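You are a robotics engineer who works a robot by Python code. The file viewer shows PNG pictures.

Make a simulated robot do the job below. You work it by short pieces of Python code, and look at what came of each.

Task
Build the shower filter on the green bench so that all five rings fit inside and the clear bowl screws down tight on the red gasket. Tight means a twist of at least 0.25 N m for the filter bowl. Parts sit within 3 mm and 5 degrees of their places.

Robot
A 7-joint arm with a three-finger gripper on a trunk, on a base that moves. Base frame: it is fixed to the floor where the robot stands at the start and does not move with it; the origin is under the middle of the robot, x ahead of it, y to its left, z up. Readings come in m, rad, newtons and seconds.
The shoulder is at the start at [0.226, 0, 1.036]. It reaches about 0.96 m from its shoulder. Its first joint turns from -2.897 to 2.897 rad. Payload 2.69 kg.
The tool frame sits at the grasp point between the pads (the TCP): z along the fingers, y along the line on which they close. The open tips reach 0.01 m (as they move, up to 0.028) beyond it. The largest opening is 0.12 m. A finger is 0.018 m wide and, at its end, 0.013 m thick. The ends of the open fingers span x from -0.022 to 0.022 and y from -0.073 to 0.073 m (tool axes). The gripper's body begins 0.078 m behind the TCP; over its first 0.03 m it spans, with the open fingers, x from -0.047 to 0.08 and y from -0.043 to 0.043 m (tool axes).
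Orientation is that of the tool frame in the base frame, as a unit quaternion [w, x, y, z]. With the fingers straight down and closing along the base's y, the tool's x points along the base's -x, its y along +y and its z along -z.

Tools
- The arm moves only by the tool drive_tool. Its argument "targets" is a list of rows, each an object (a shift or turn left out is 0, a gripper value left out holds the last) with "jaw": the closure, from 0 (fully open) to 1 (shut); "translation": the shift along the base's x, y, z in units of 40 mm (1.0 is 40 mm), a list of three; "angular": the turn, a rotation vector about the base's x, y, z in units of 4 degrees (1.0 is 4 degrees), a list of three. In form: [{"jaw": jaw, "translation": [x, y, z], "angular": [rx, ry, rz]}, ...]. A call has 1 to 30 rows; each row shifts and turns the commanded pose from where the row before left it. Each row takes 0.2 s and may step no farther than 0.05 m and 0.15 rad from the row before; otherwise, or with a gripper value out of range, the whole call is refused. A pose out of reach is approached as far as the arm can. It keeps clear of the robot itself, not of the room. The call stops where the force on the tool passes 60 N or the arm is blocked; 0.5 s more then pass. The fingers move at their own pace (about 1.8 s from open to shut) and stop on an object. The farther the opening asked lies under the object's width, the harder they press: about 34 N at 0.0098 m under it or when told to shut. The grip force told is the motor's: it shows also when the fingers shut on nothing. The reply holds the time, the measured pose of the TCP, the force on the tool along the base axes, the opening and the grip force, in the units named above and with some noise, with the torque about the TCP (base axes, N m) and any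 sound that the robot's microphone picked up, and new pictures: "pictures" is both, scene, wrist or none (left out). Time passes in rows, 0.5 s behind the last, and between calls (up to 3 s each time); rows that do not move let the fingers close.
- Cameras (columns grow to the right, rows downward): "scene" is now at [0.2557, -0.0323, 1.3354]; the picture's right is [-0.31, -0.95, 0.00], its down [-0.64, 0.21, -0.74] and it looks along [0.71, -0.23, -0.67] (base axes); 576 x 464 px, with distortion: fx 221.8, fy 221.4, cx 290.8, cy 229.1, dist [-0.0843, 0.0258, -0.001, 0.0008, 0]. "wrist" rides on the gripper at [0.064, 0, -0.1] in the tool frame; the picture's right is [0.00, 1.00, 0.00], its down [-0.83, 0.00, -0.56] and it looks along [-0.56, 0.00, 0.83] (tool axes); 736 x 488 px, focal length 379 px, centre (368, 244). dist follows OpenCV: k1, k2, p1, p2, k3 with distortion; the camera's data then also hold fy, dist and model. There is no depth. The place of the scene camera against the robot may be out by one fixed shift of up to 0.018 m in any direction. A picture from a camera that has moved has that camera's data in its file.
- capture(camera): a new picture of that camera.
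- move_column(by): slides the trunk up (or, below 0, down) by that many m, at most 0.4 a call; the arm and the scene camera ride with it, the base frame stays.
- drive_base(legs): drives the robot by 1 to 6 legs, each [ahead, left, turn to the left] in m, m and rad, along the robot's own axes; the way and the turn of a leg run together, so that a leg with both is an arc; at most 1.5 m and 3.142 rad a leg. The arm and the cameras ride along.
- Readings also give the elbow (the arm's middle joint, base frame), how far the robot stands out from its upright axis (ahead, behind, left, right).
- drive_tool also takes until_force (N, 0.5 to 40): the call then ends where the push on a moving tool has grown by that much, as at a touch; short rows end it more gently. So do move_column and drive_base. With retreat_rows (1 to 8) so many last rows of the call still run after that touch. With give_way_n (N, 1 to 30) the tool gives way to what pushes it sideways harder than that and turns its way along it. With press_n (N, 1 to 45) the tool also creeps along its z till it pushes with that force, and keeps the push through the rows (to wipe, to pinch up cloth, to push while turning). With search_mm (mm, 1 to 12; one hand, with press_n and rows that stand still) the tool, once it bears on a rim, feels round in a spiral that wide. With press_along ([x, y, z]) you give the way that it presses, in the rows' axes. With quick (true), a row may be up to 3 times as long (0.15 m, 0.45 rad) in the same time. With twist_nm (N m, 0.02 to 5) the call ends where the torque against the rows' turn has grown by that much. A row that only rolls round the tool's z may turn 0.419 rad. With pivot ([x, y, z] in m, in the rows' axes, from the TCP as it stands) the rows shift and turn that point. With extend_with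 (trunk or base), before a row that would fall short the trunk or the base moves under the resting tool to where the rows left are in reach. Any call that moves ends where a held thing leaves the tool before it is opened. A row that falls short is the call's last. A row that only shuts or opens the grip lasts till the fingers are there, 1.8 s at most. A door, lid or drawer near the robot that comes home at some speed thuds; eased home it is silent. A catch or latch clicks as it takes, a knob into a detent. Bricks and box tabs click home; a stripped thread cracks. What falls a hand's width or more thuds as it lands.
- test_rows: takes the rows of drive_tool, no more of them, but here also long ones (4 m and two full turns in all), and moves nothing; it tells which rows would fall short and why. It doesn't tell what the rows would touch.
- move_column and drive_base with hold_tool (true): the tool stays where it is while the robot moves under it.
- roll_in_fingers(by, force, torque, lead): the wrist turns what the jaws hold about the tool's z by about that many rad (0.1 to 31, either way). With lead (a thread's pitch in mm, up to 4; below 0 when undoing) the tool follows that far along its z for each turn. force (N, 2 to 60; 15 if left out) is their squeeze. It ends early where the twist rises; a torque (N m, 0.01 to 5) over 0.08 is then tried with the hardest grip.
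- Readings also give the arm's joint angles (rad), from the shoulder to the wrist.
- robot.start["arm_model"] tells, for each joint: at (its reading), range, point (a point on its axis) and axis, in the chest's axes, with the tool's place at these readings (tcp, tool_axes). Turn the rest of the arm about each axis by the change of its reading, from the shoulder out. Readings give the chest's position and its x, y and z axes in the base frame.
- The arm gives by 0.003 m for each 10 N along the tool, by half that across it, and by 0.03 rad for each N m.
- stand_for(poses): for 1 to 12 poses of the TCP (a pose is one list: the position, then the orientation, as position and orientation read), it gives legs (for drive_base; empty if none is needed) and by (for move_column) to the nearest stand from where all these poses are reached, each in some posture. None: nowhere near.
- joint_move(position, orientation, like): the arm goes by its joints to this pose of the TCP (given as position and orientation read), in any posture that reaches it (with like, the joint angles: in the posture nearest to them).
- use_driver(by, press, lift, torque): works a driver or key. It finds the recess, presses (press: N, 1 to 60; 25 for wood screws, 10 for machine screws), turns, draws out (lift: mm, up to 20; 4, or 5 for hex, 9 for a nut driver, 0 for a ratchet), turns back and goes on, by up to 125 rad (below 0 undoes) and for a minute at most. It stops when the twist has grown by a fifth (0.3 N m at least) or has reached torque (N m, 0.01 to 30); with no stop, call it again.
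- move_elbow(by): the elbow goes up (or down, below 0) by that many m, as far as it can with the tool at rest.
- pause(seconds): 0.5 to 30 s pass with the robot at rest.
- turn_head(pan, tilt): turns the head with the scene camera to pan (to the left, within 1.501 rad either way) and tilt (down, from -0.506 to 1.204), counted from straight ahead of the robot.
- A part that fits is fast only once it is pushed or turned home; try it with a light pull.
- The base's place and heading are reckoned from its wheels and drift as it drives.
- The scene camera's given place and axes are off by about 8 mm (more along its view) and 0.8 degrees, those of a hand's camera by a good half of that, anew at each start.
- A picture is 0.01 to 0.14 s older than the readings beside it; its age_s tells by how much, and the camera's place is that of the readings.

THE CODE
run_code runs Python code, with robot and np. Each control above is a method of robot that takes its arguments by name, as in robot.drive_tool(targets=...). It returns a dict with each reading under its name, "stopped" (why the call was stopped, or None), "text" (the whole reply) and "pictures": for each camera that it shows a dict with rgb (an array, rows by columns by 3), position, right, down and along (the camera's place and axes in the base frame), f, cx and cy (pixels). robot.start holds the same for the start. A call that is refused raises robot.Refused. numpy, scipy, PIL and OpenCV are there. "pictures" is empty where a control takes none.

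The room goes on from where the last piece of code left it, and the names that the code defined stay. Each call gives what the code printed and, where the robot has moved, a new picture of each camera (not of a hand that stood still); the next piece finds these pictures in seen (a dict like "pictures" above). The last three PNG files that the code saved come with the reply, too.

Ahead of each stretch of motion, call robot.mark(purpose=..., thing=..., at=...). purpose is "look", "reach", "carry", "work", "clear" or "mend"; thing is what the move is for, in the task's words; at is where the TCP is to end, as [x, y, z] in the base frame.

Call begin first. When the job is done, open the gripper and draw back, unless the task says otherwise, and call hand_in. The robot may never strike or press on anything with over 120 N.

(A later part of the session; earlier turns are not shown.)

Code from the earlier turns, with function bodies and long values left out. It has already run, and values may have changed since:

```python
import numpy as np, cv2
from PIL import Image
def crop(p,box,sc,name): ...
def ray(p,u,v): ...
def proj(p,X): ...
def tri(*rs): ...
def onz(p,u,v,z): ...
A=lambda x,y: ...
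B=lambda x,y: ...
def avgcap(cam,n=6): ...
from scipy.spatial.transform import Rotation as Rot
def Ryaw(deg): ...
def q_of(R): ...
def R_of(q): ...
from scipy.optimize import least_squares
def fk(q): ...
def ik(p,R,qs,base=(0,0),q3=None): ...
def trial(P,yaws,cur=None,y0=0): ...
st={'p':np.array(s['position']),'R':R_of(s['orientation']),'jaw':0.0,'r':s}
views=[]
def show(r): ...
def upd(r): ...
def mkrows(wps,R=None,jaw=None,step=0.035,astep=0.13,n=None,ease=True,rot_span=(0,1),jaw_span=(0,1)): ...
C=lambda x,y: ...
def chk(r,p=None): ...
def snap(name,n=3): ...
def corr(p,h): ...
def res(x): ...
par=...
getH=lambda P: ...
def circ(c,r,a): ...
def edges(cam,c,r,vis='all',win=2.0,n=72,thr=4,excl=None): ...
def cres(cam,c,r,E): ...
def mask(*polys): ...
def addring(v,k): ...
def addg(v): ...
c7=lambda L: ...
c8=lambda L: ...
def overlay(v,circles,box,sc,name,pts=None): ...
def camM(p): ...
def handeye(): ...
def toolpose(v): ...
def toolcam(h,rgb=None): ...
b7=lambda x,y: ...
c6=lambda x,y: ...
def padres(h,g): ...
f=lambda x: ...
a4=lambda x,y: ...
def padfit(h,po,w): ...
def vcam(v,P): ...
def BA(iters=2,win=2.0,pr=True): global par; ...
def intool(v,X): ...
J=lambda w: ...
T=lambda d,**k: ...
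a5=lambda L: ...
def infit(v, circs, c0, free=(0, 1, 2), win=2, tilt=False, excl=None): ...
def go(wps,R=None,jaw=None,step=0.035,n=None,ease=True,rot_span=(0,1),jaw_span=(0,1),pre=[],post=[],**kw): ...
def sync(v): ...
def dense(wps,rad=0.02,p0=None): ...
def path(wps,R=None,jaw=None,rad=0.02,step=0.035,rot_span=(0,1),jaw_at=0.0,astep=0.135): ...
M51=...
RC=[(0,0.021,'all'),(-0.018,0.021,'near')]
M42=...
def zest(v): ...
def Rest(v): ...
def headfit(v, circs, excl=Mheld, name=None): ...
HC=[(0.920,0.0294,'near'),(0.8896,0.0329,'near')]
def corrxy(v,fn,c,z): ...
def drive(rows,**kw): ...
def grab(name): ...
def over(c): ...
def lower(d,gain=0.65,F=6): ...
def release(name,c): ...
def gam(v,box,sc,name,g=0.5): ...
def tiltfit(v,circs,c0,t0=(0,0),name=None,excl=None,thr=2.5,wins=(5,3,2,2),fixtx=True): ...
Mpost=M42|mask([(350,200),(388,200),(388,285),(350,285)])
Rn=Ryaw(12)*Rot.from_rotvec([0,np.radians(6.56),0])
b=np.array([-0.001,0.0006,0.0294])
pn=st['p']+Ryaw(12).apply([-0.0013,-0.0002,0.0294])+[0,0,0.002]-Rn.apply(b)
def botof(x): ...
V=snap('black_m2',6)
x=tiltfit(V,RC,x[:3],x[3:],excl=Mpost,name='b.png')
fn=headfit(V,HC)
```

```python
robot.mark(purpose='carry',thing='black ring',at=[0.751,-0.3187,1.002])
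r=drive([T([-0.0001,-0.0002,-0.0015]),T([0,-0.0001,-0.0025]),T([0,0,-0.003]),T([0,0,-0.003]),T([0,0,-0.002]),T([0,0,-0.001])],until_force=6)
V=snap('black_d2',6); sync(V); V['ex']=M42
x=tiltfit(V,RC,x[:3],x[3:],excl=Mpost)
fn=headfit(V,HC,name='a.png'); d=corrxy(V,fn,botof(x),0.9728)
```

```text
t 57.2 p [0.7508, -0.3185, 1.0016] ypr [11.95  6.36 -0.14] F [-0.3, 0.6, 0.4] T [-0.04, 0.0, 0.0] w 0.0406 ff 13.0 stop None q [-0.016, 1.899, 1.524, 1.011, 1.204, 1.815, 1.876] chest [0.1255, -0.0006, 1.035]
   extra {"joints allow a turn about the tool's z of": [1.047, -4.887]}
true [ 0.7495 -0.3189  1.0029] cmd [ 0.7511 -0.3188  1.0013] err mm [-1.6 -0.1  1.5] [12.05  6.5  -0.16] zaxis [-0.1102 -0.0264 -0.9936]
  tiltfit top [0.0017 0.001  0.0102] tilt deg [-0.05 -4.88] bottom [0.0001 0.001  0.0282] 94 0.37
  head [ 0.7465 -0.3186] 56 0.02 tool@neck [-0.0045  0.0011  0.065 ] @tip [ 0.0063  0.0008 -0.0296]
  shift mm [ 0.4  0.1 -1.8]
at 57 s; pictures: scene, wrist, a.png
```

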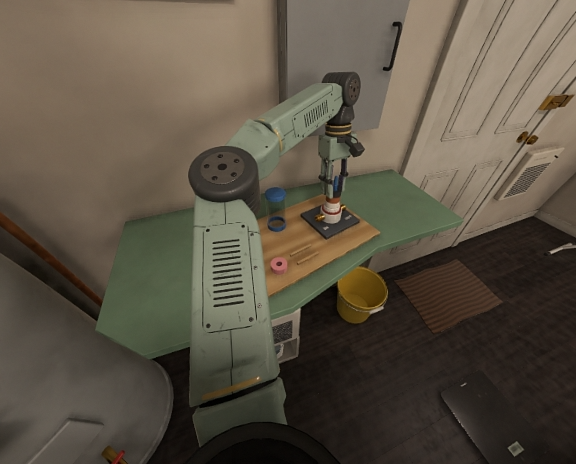

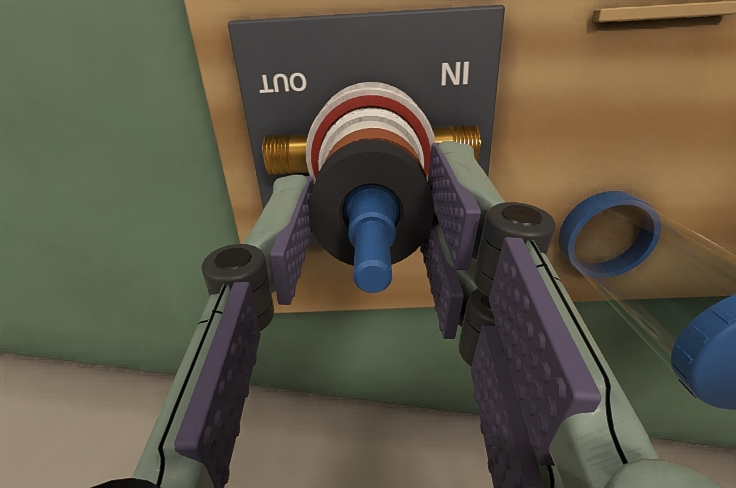

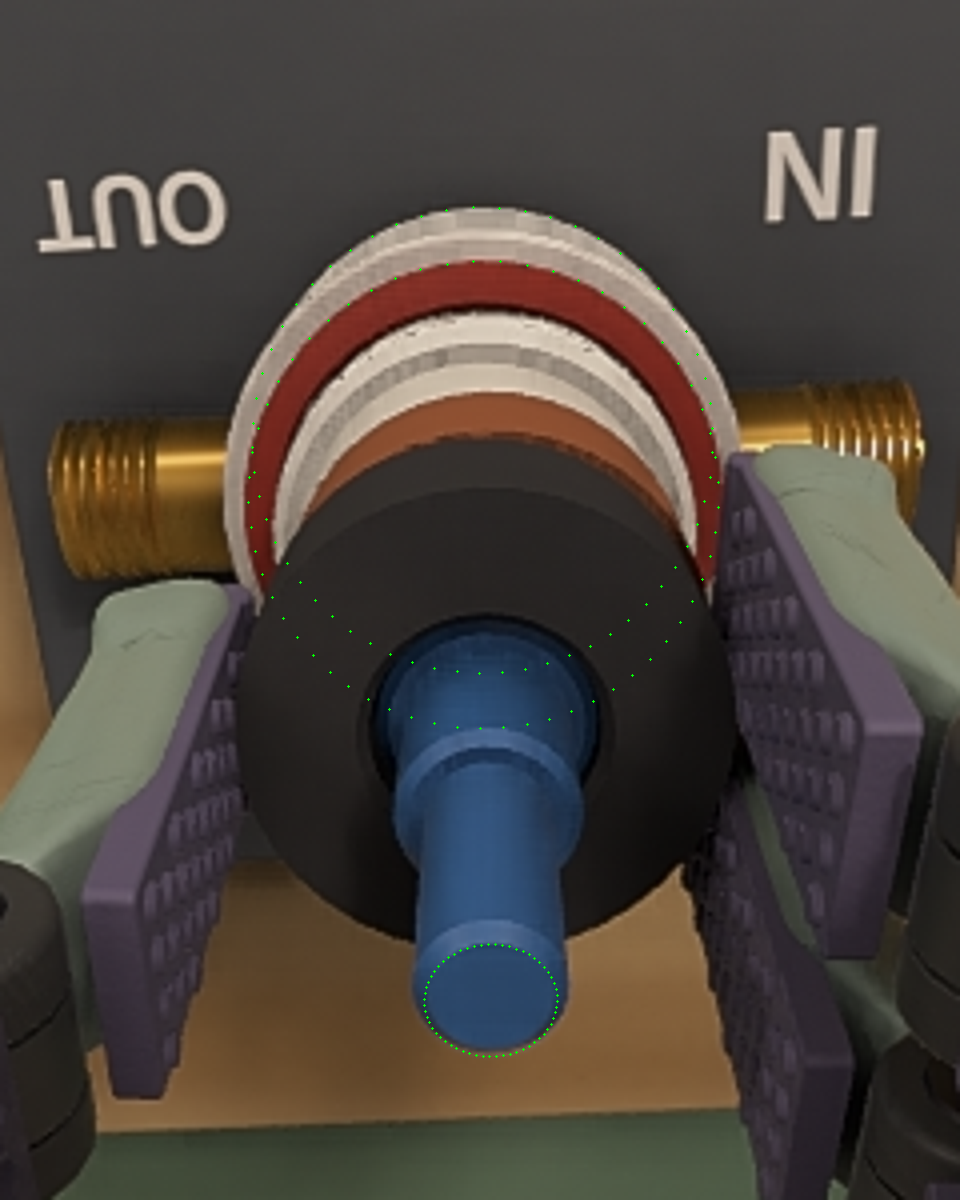

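```python
robot.mark(purpose='clear',thing='black ring',at=[0.749,-0.3185,1.07])
r=drive([{'jaw':J(0.053)}])
V=snap('black_r',6); V['ex']=M51
x=tiltfit(V,RC,[0.001,0.0008,0.012],(0,-0.113),excl=M51|mask([(350,200),(392,200),(392,295),(350,295)]),name='b.png')
z=zest(V)+Rest(V).apply(x[:3])[2]; print('top z',z); assert abs(z-0.9908)<0.002
def grab(name,w=0.0335):
    v=snap(name+'_pre'); sync(v); v['ex']=M51
    c=infit(v,RC,[0,0.0005,0.0115],win=2.5)
    d=Rest(v).apply(c-[0,0.0005,0.0115]); print('  off mm',(d*1000).round(1)); assert np.linalg.norm(d)<0.005
    d[2]=0
    rows=([T(d*0.7,jaw=J(w))] if np.linalg.norm(d)>0.0015 else [])+[{'jaw':J(w)}]
    r=drive(rows)
    v=snap(name+'_g'); v['ex']=M42; c=infit(v,RC,[0,0.0005,c[2]],win=2.5)
    assert 0.038<r['gripper_width']<0.044 and r['finger_force']>8
    return c
robot.mark(purpose='reach',thing='pink ring',at=[0.6112,-0.1123,0.903])
rows=path([[0.749,-0.3188,1.087],[0.612,-0.113,0.97],[0.6122,-0.1132,0.9032]],Ryaw(12),rad=[0.025,0.035],rot_span=(0.1,0.6))
r=drive(rows)
c=grab('pink')
seat=0.9908; o=over(c)+[0.0003,0.0004,0]; zs=seat+0.018+c[2]
robot.mark(purpose='carry',thing='pink ring',at=[o[0],o[1],zs])
rows=path([st['p']+[0,0,0.07],[0.70,-0.245,1.079],o+[0,0,1.079],o+[0,0,1.067]],rad=[0.035,0.03,0.011])
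r=drive(rows)
V=snap('pink_o'); sync(V); V['ex']=M42
x=tiltfit(V,RC,c)
fn=headfit(V,HC,name='a.png'); d=corrxy(V,fn,botof(x),1.008)
```

```text
t 58.2 p [0.7507, -0.3185, 1.0016] ypr [11.95  6.36 -0.14] F [-0.5, -0.3, 0.5] T [-0.02, -0.01, -0.02] w 0.0534 ff 0.1 stop None q [-0.016, 1.897, 1.524, 1.011, 1.204, 1.815, 1.876] chest [0.1255, -0.0006, 1.035]
   extra {'mean force': [0.09, 0.05, 0.15], "joints allow a turn about the tool's z of": [1.047, -4.887]}
  tiltfit top [0.0014 0.0007 0.0128] tilt deg [-0.04 -6.25] bottom [-0.0005  0.0007  0.0307] 126 0.11
top z 0.9896037594220178
t 61.8 p [0.6127, -0.113, 0.9053] ypr [12.06  0.01 -0.11] F [0.9, 0.1, -0.2] T [0.01, -0.02, 0.01] w 0.0534 ff 0.1 stop None q [-0.812, 1.812, 1.414, 2.112, 1.283, 1.576, 1.609] chest [0.1265, 0.0007, 1.0354]
   extra {"joints allow a turn about the tool's z of": [1.396, -4.712]}
true [ 0.6118 -0.1116  0.9056] cmd [ 0.6122 -0.1132  0.9032] err mm [-0.4  1.6  2.4] [12.19 -0.11 -0.21] zaxis [ 0.0027 -0.0032 -1.    ]
  infit [0.0005 0.0007 0.0123] 95 0.12
  off mm [-0.5  0.  -0.8]
t 62.8 p [0.6126, -0.1131, 0.9054] ypr [12.06  0.01 -0.11] F [0.4, -1.3, -0.6] T [0.0, 0.02, -0.01] w 0.0408 ff 21.8 stop None q [-0.812, 1.812, 1.414, 2.114, 1.283, 1.576, 1.609] chest [0.1265, 0.0007, 1.0354]
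   extra {'mean force': [0.45, -0.09, 0.12], "joints allow a turn about the tool's z of": [1.396, -4.712]}
  infit [0.0005 0.0008 0.0123] 70 0.13
t 66.0 p [0.7474, -0.3191, 1.0685] ypr [12.06  0.01 -0.11] F [-0.3, 0.2, 0.7] T [-0.02, 0.0, 0.01] w 0.0408 ff 22.0 stop None q [0.002, 2.004, 1.494, 0.995, 1.237, 1.861, 1.868] chest [0.1266, 0.0008, 1.0354]
   extra {"joints allow a turn about the tool's z of": [1.047, -4.887]}
true [ 0.7468 -0.3177  1.0686] cmd [ 0.7486 -0.3186  1.067 ] err mm [-1.7  0.8  1.6] [12.    0.06 -0.23] zaxis [-0.0002 -0.0041 -1.    ]
  tiltfit top [0.0006 0.0007 0.0121] tilt deg [-0.02  0.33] bottom [0.0007 0.0007 0.0301] 117 0.12
  head [ 0.7473 -0.3178] 71 0.12 tool@neck [-0.0006  0.0003  0.131 ] @tip [-0.0005 -0.      0.0359]
  shift mm [  1.3  -0.5 -30.4]
at 66 s; pictures: scene, wrist, b.png, a.png
```

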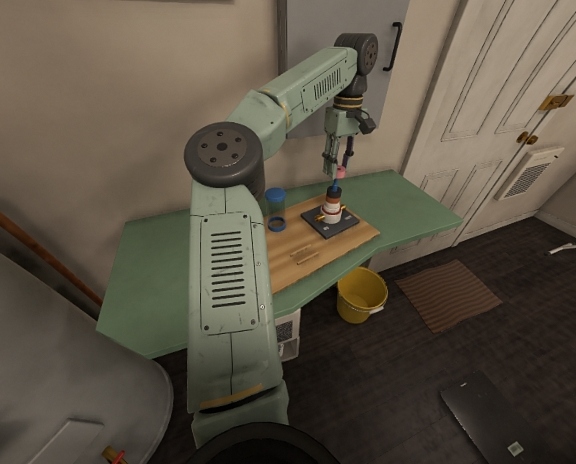

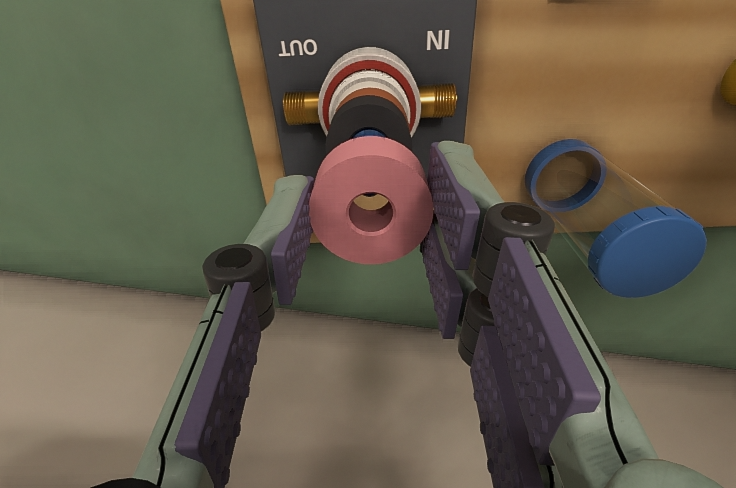

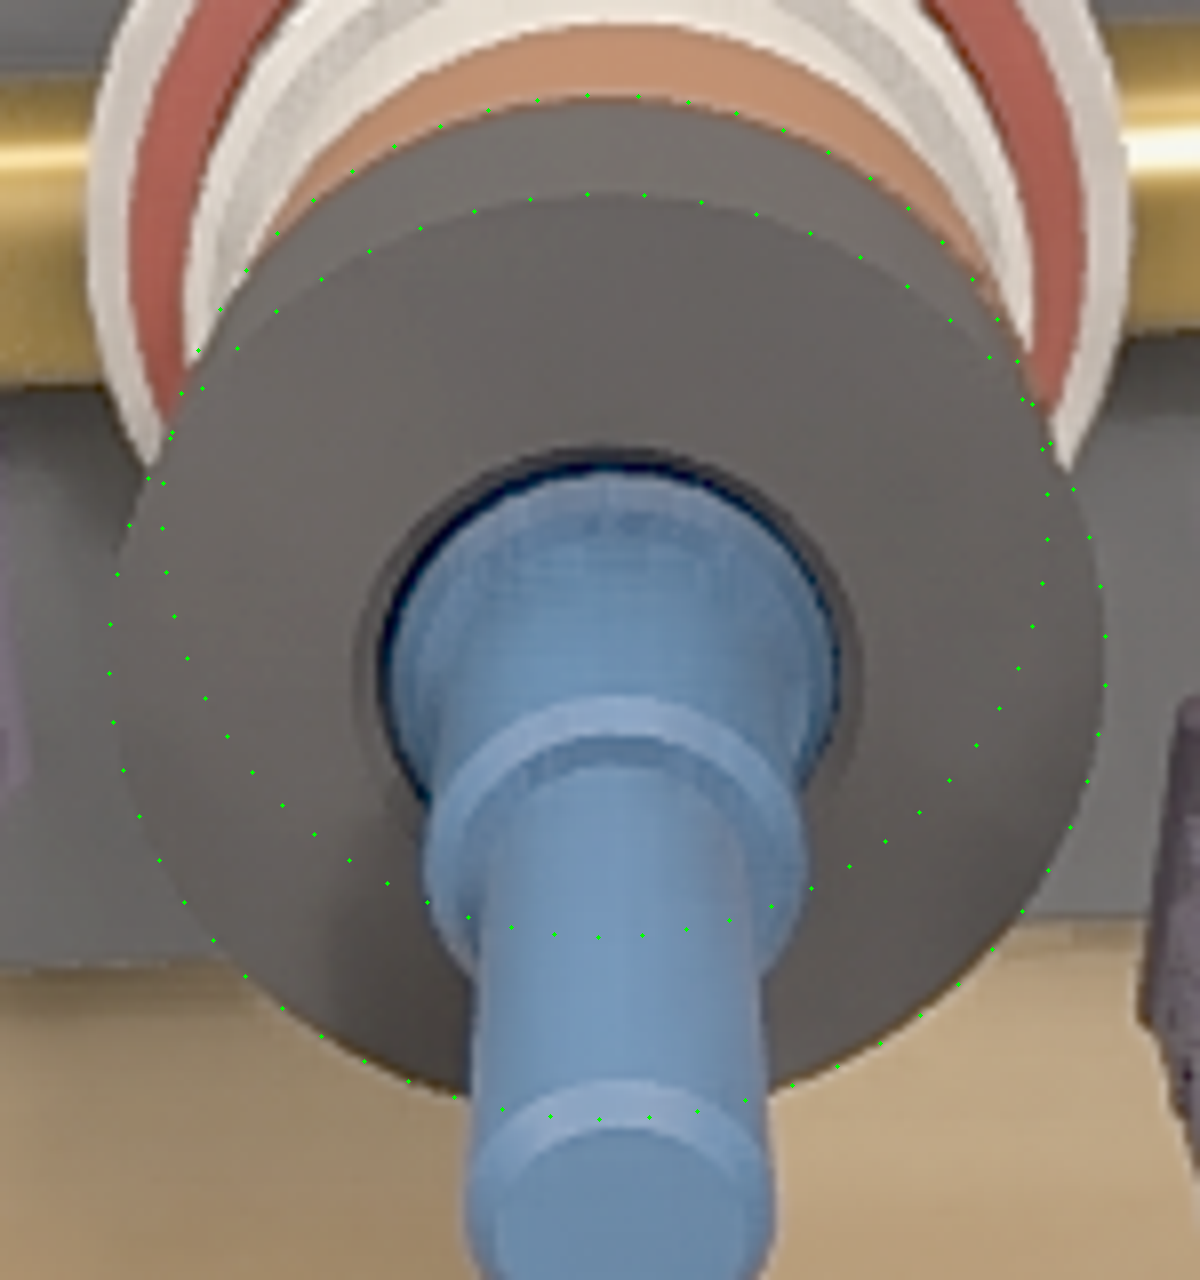

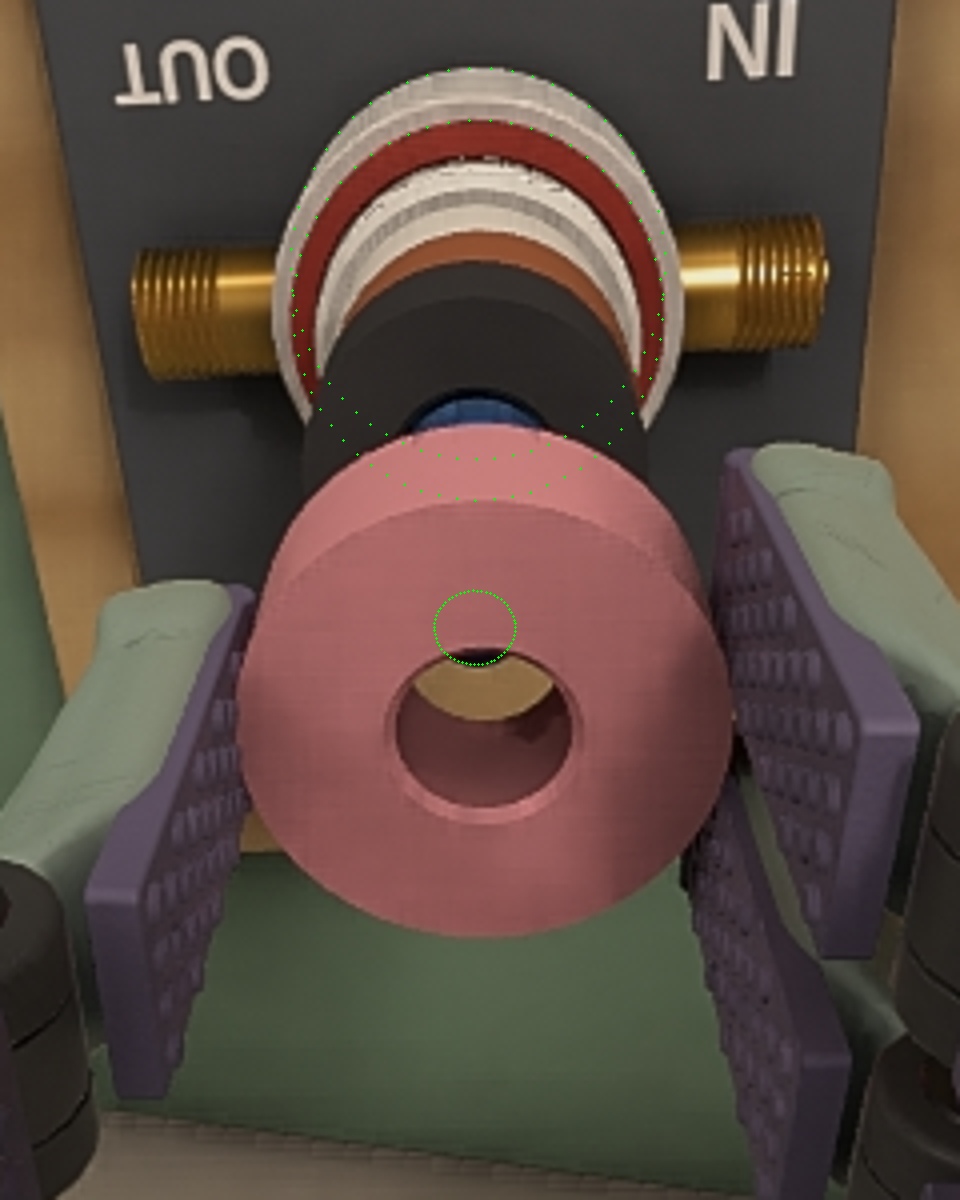

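```python
def meas(name,x,z,pic=None):
    v=snap(name,4); v['ex']=M42
    x=tiltfit(v,RC,x[:3],x[3:],excl=Mpost,wins=(2,1.5))
    fn=headfit(v,HC,name=pic); return x,corrxy(v,fn,botof(x),z)
r=drive(path([st['p']+[0.001,-0.0005,-0.005],st['p']+[0.001,-0.0005,-0.026]],step=0.012,rad=0.003))
x,d=meas('pink_1',x,1.008,'a.png')
```

```text
t 66.9 p [0.7495, -0.3188, 1.042] ypr [12.06  0.01 -0.11] F [0.4, 0.3, 0.4] T [0.03, -0.03, 0.03] w 0.0408 ff 22.3 stop None q [-0.023, 1.969, 1.503, 1.054, 1.25, 1.817, 1.847] chest [0.1265, 0.0007, 1.0354]
   extra {"joints allow a turn about the tool's z of": [1.047, -4.887]}
  tiltfit top [0.0006 0.0007 0.0121] tilt deg [-0.04  0.3 ] bottom [0.0007 0.0008 0.0301] 104 0.12
  head [ 0.7481 -0.3173] 70 0.12 tool@neck [0.0017 0.001  0.1045] @tip [0.0016 0.0008 0.0093]
  shift mm [-0.9 -0.1 -3.9]
at 67 s; pictures: scene, wrist, a.png
```

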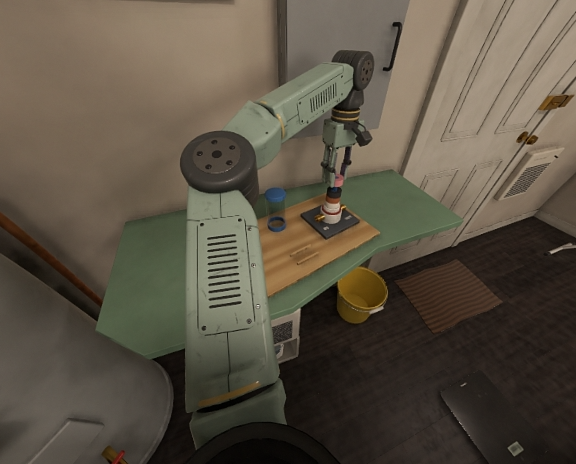

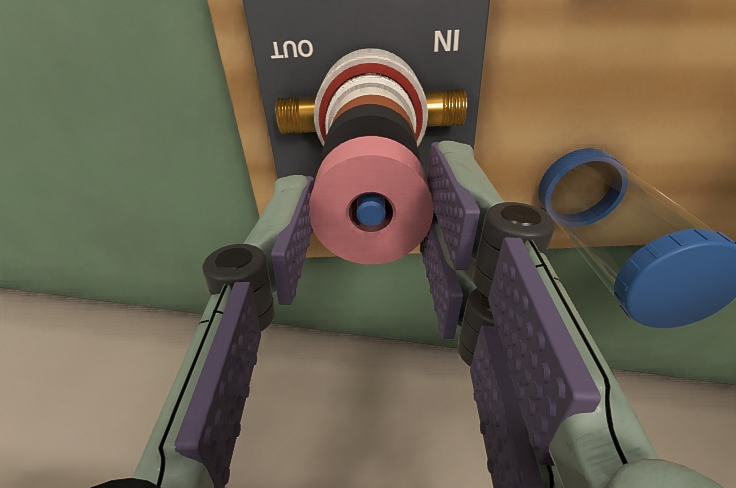

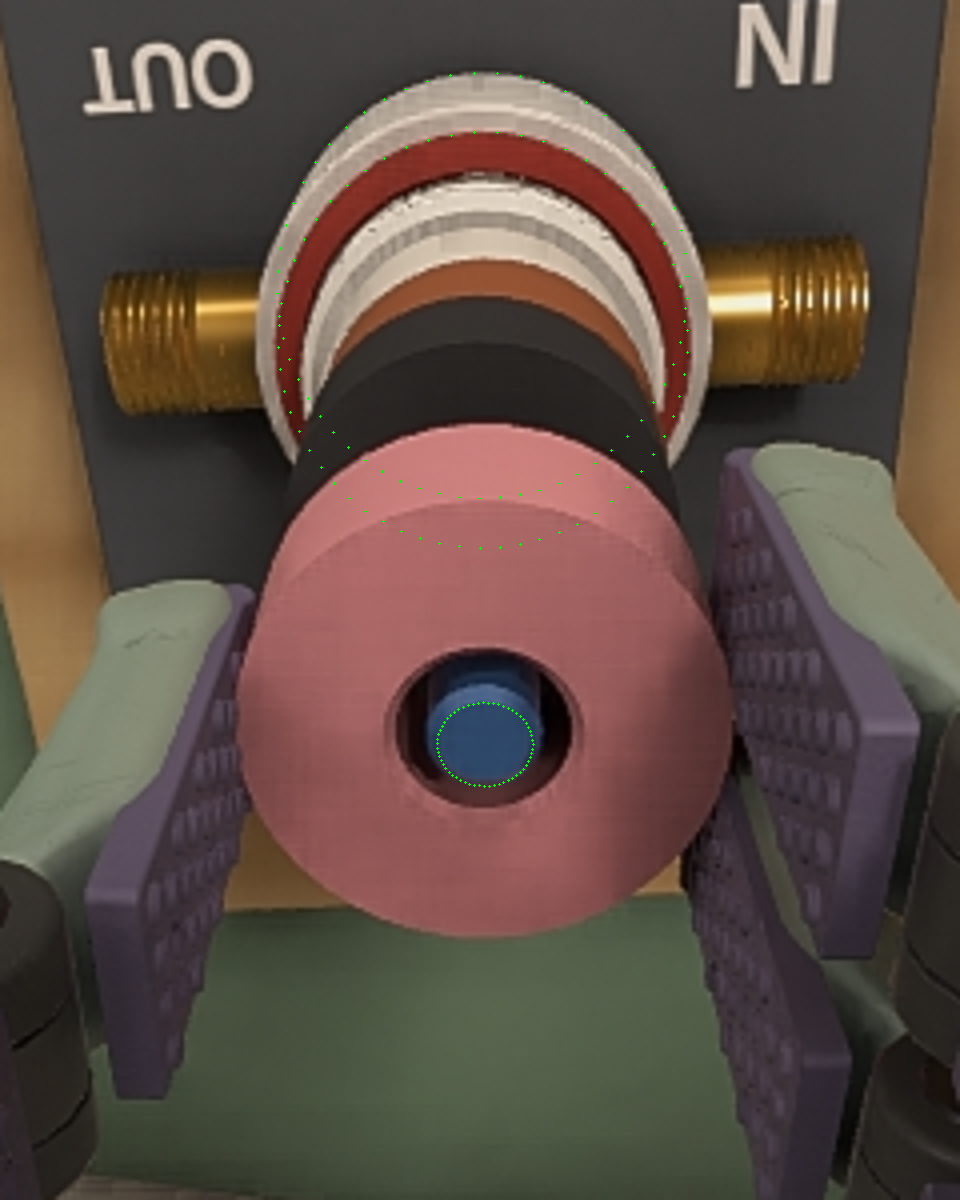

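```python
r=drive([T([-0.0008,-0.0001,-0.0018]),T([0,0,-0.0017])],until_force=5)
x,d=meas('pink_2',x,0.9905)
assert np.linalg.norm(d[:2])<0.0009
r=drive([T([d[0]*.7,d[1]*.7,-0.001]),T([0,0,-0.0012]),T([0,0,-0.0012]),T([0,0,-0.0012])],until_force=5)
x,d=meas('pink_3',x,0.9905,'b.png')
assert not r['stopped']
h=-d[2]-0.0006
r=drive([T([d[0]*.6,d[1]*.6,-h*.17]),T([0,0,-h*.24]),T([0,0,-h*.27]),T([0,0,-h*.2]),T([0,0,-h*.12])],until_force=6)
x,d=meas('pink_4',x,0.9905,'a.png')
```

```text
t 67.7 p [0.7483, -0.3182, 1.0377] ypr [12.06  0.01 -0.11] F [-0.5, -0.1, 0.0] T [0.01, -0.01, 0.0] w 0.0408 ff 21.7 stop None q [-0.028, 1.963, 1.503, 1.065, 1.251, 1.812, 1.84] chest [0.1265, 0.0008, 1.0354]
   extra {"joints allow a turn about the tool's z of": [1.047, -4.887]}
  tiltfit top [0.0006 0.0007 0.0121] tilt deg [-0.04  0.32] bottom [0.0007 0.0008 0.0301] 103 0.12
  head [ 0.7475 -0.319 ] 70 0.11 tool@neck [0.0009 0.0011 0.1005] @tip [0.0008 0.0008 0.0053]
  shift mm [ -0.2   0.1 -17.4]
t 68.8 p [0.7484, -0.3183, 1.0343] ypr [12.06  0.01 -0.11] F [-0.6, -0.4, -0.3] T [0.03, -0.01, 0.02] w 0.0408 ff 22.7 stop None q [-0.03, 1.96, 1.504, 1.073, 1.253, 1.806, 1.836] chest [0.1265, 0.0007, 1.0354]
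   extra {"joints allow a turn about the tool's z of": [1.047, -4.887]}
  tiltfit top [0.0005 0.0007 0.0122] tilt deg [-0.03  0.34] bottom [0.0006 0.0008 0.0302] 101 0.1
  head [ 0.7477 -0.3166] 70 0.12 tool@neck [0.0008 0.0012 0.0974] @tip [0.0008 0.001  0.0022]
  shift mm [ -0.2   0.2 -14.2]
t 70.3 p [0.7474, -0.3184, 1.0214] ypr [12.06  0.01 -0.11] F [1.6, 0.0, 0.2] T [0.0, -0.01, -0.01] w 0.0408 ff 21.8 stop None q [-0.047, 1.941, 1.508, 1.112, 1.26, 1.782, 1.82] chest [0.1266, 0.0007, 1.0354]
   extra {"joints allow a turn about the tool's z of": [1.222, -4.887]}
  tiltfit top [0.0005 0.0007 0.0122] tilt deg [-0.04  0.29] bottom [0.0006 0.0007 0.0302] 107 0.11
  head [ 0.7461 -0.3177] 70 0.12 tool@neck [0.0006 0.0006 0.083 ] @tip [ 0.0005  0.0002 -0.0122]
  shift mm [ 0.2 -0.3  0.3]
at 70 s; pictures: scene, wrist, b.png, a.png
```

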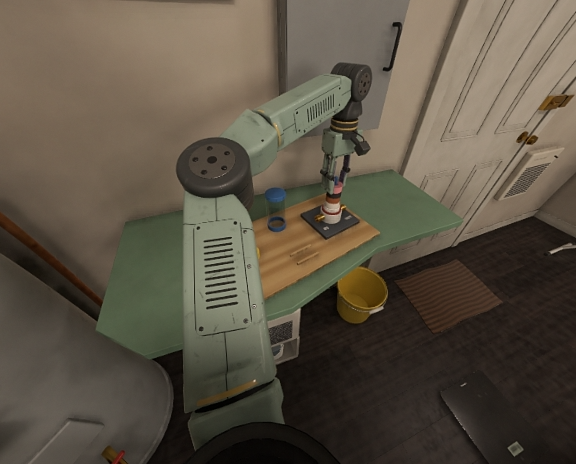

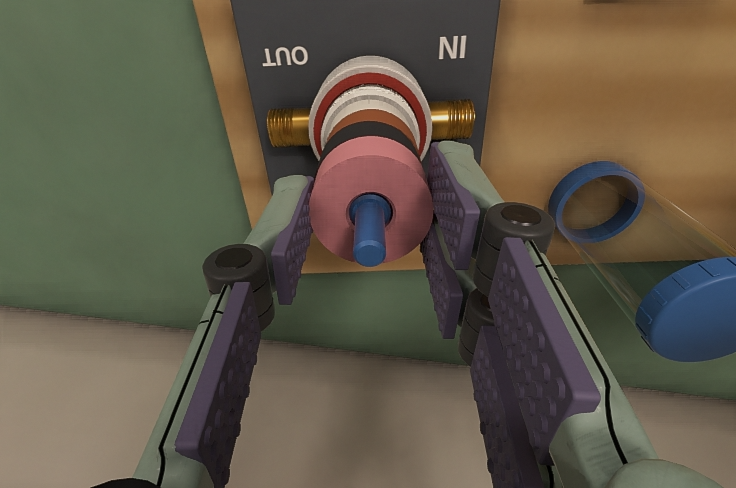

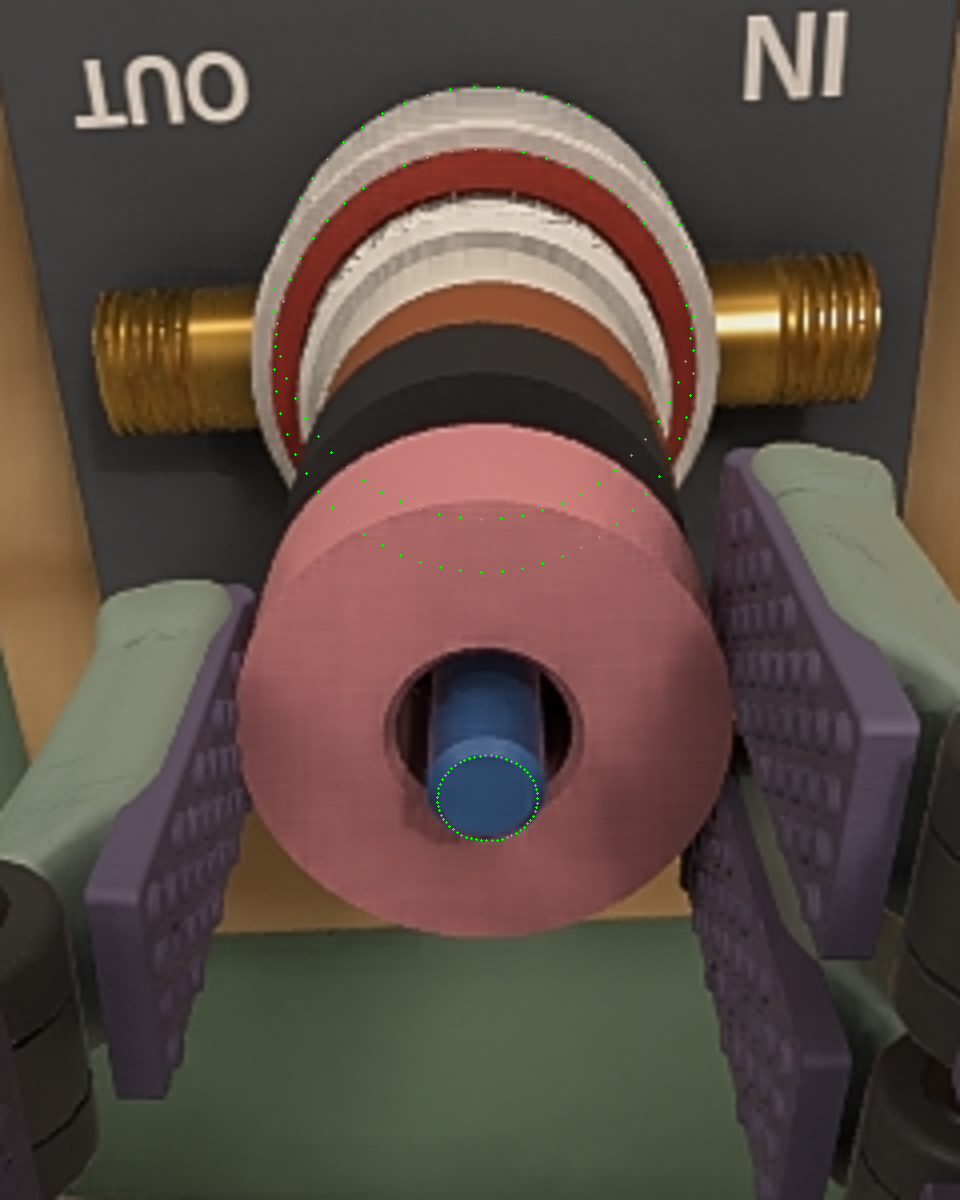

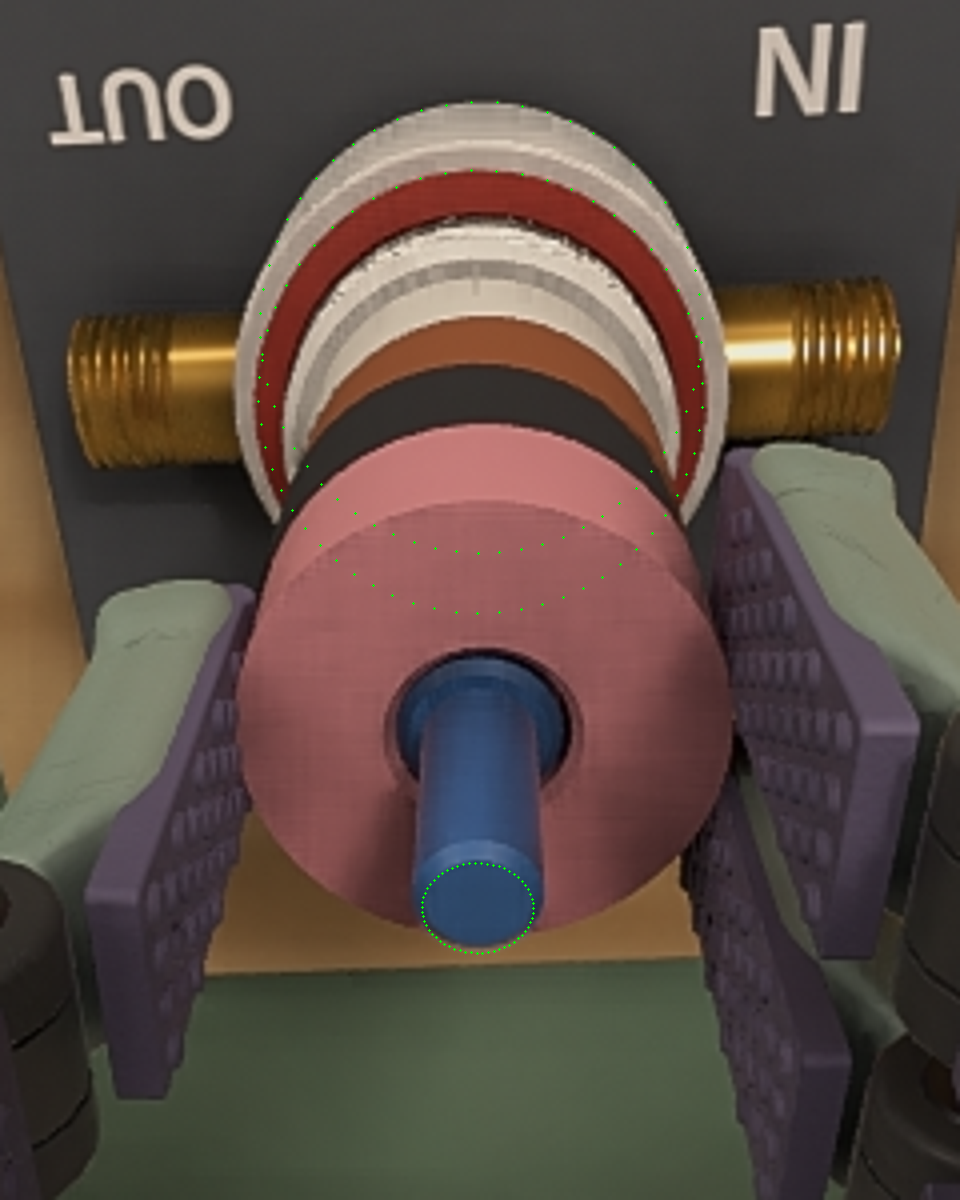

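```python
print(st['p'])
z=release('pink',x[:3]); assert abs(z-1.0088)<0.002
robot.mark(purpose='reach',thing='yellow ring',at=[0.6725,-0.0536,0.904])
rows=path([[0.748,-0.319,1.085],[0.673,-0.0545,1.0],[0.6732,-0.0545,0.9035]],Ryaw(12),rad=[0.025,0.05])
r=drive(rows)
c=grab('yellow')
seat=1.0088; o=over(c)+[0.0006,0.0001,0]; zs=seat+0.018+c[2]
robot.mark(purpose='carry',thing='yellow ring',at=[o[0],o[1],zs])
rows=path([st['p']+[0,0,0.09],[0.715,-0.23,1.08],o+[0,0,1.08],o+[0,0,1.0675]],rad=[0.045,0.03,0.011])
r=drive(rows)
V=snap('yellow_o'); sync(V); V['ex']=M42
x=tiltfit(V,RC,c)
fn=headfit(V,HC,name='a.png'); d=corrxy(V,fn,botof(x),1.0325)
```

```text
[ 0.7485 -0.3189  1.0193]
t 71.1 p [0.7474, -0.3184, 1.0214] ypr [12.06  0.01 -0.11] F [0.4, 1.2, -0.3] T [-0.02, 0.0, 0.01] w 0.0529 ff 0.1 stop None q [-0.045, 1.941, 1.51, 1.108, 1.26, 1.784, 1.822] chest [0.1265, 0.0007, 1.0354]
   extra {'mean force': [0.19, -0.38, 0.06], "joints allow a turn about the tool's z of": [1.222, -4.887]}
  infit [0.0005 0.0007 0.0122] 90 0.12
ring top z 1.0081481107326271
t 74.9 p [0.6722, -0.0546, 0.9041] ypr [12.06  0.13 -0.1 ] F [0.6, 0.5, -0.4] T [-0.01, 0.0, 0.0] w 0.0529 ff 0.1 stop None q [-0.881, 1.787, 1.443, 1.953, 1.321, 1.606, 1.84] chest [0.1266, 0.0007, 1.035]
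   extra {"joints allow a turn about the tool's z of": [1.222, -4.887]}
true [ 0.6723 -0.0548  0.9045] cmd [ 0.6732 -0.0545  0.9035] err mm [-0.9 -0.3  1. ] [12.1   0.04 -0.19] zaxis [ 0.0001 -0.0034 -1.    ]
  infit [-0.0014  0.0018  0.0114] 93 0.12
  off mm [1.1 1.6 0.1]
t 75.5 p [0.6731, -0.055, 0.9042] ypr [12.06  0.13 -0.1 ] F [-0.4, 0.0, 0.6] T [0.04, 0.0, 0.03] w 0.041 ff 10.7 stop None q [-0.883, 1.787, 1.44, 1.951, 1.319, 1.607, 1.843] chest [0.1265, 0.0007, 1.035]
   extra {"joints allow a turn about the tool's z of": [1.047, -4.887]}
  infit [-0.0006  0.0005  0.0122] 69 0.12
t 78.8 p [0.7474, -0.3189, 1.069] ypr [12.06  0.01 -0.11] F [0.9, 0.1, -0.7] T [0.01, 0.01, -0.01] w 0.041 ff 20.8 stop None q [0.007, 2.007, 1.501, 0.986, 1.232, 1.859, 1.871] chest [0.1266, 0.0007, 1.035]
   extra {"joints allow a turn about the tool's z of": [1.047, -4.887]}
true [ 0.7478 -0.3186  1.0705] cmd [ 0.7478 -0.3188  1.0675] err mm [-0.   0.2  3. ] [12.03 -0.05 -0.21] zaxis [ 0.0015 -0.0034 -1.    ]
  tiltfit top [-0.0006  0.0006  0.0122] tilt deg [0.01 0.18] bottom [-0.0005  0.0006  0.0302] 123 0.12
  head [ 0.748  -0.3178] 70 0.0 tool@neck [-0.0002  0.0013  0.1319] @tip [-0.0003  0.0009  0.0367]
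  shift mm [-0.3  0.3 -6.7]
at 79 s; pictures: scene, wrist, a.png
```

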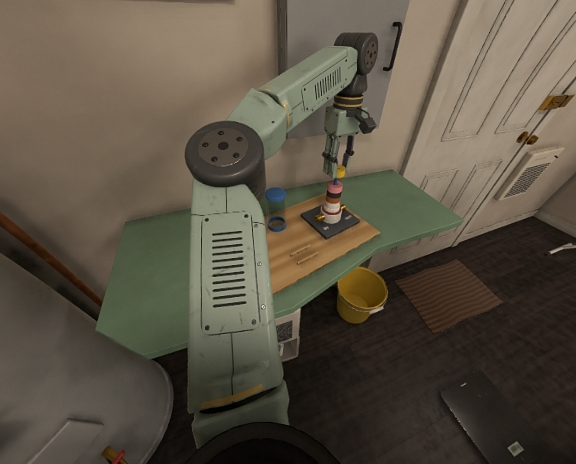

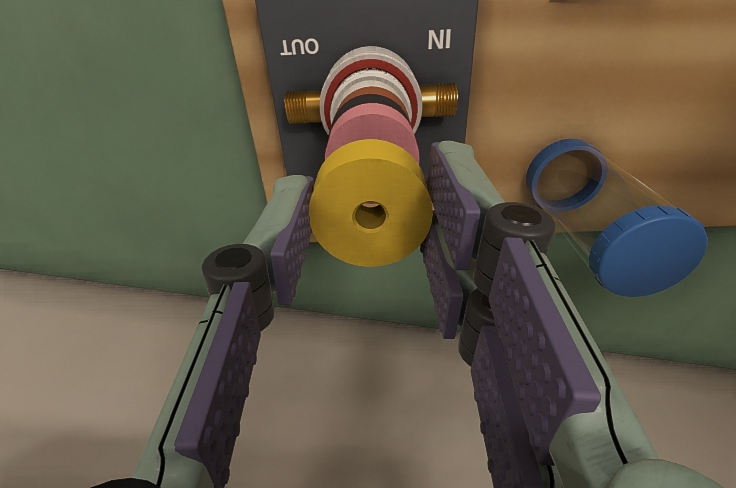

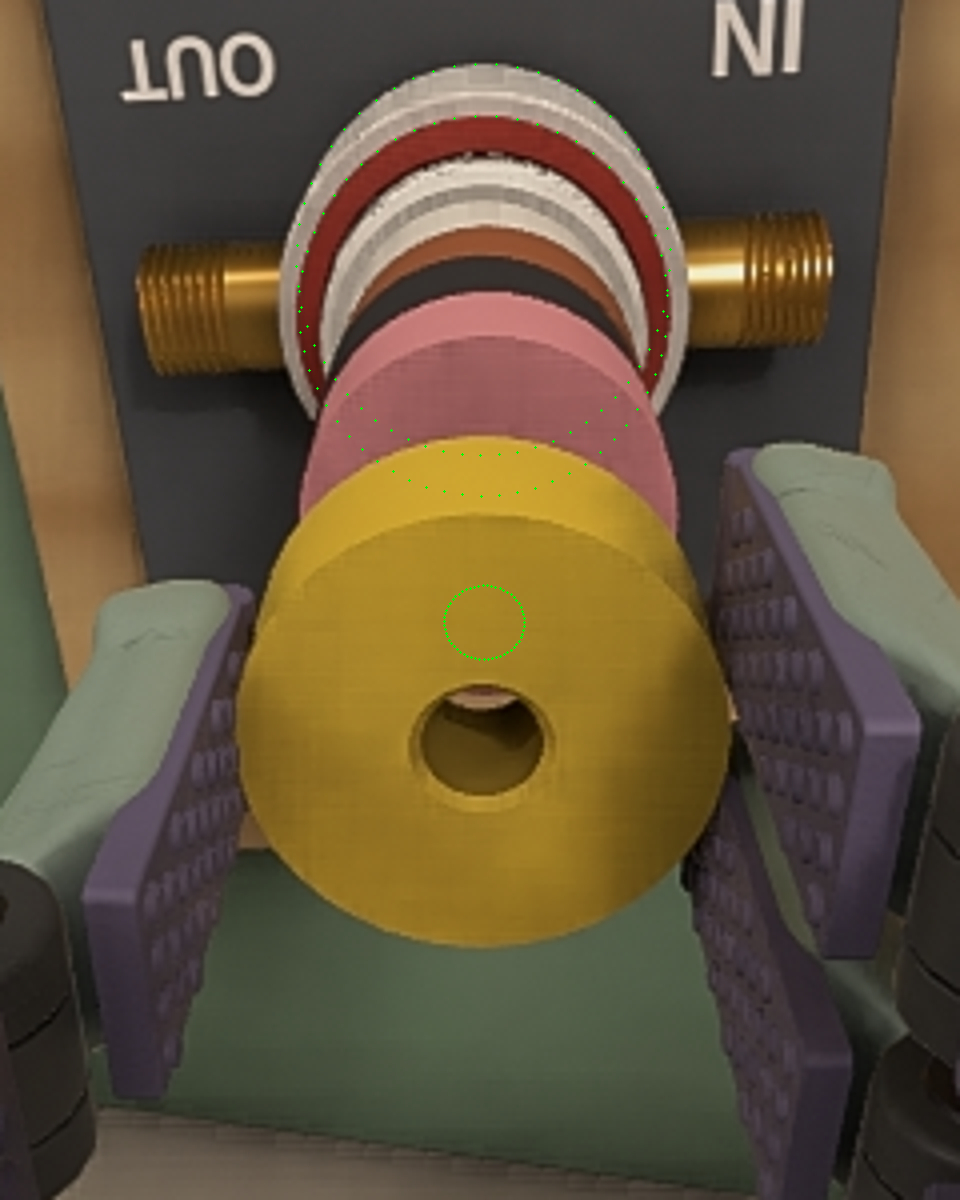

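```python
r=drive([T([-0.0003,0.0001,-0.002]),T([0,0,-0.002]),T([0,0,-0.0015])],until_force=5)
x,d=meas('y_2',x,1.0325)
assert np.linalg.norm(d[:2])<0.0011
r=drive([T([d[0]*.7,d[1]*.7,-0.001]),T([0,0,-0.0012]),T([0,0,-0.0012]),T([0,0,-0.0012]),T([0,0,-0.0012])],until_force=5)
x,d=meas('y_3',x,1.0083,'b.png')
assert not r['stopped']
h=-d[2]-0.0006
r=drive([T([d[0]*.6,d[1]*.6,-h*.14]),T([0,0,-h*.2]),T([0,0,-h*.22]),T([0,0,-h*.2]),T([0,0,-h*.15]),T([0,0,-h*.09])],until_force=6)
x,d=meas('y_4',x,1.0083,'a.png');print(st['p'])
```

```text
t 79.7 p [0.7468, -0.3186, 1.0631] ypr [12.06  0.01 -0.11] F [0.6, -0.1, -0.1] T [-0.01, -0.01, 0.0] w 0.041 ff 21.3 stop None q [-0.005, 2.0, 1.501, 1.011, 1.232, 1.848, 1.861] chest [0.1266, 0.0007, 1.0349]
   extra {"joints allow a turn about the tool's z of": [1.047, -4.887]}
  tiltfit top [-0.0006  0.0006  0.0122] tilt deg [0.02 0.2 ] bottom [-0.0005  0.0006  0.0302] 106 0.09
  head [ 0.7457 -0.3185] 70 0.12 tool@neck [-0.0009  0.0011  0.1252] @tip [-0.0007  0.0007  0.03  ]
  shift mm [0.2 0.2 0. ]
t 81.1 p [0.7471, -0.3187, 1.0574] ypr [12.06  0.01 -0.11] F [0.7, -0.2, 0.1] T [0.03, -0.06, 0.01] w 0.041 ff 21.3 stop None q [-0.01, 1.993, 1.501, 1.025, 1.234, 1.84, 1.855] chest [0.1267, 0.0007, 1.0349]
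   extra {"joints allow a turn about the tool's z of": [1.047, -4.887]}
  tiltfit top [-0.0006  0.0006  0.0122] tilt deg [0.   0.19] bottom [-0.0005  0.0006  0.0302] 107 0.11
  head [ 0.7469 -0.3182] 70 0.12 tool@neck [-0.0005  0.0008  0.1197] @tip [-0.0006  0.0004  0.0245]
  shift mm [  0.1  -0.1 -18.6]
t 82.6 p [0.7464, -0.3184, 1.0406] ypr [12.06  0.01 -0.11] F [0.4, -0.2, 0.1] T [-0.01, 0.01, 0.0] w 0.041 ff 21.5 stop None q [-0.028, 1.97, 1.506, 1.065, 1.241, 1.812, 1.84] chest [0.1265, 0.0007, 1.035]
   extra {"joints allow a turn about the tool's z of": [1.047, -4.887]}
  tiltfit top [-0.0006  0.0006  0.0122] tilt deg [0.   0.19] bottom [-0.0005  0.0006  0.0302] 103 0.12
  head [ 0.7463 -0.3178] 70 0.12 tool@neck [-0.0006  0.0012  0.1029] @tip [-0.0005  0.0009  0.0077]
  shift mm [-0.   0.4 -1.9]
[ 0.7477 -0.3187  1.0382]
at 83 s; pictures: scene, wrist, b.png, a.png
```

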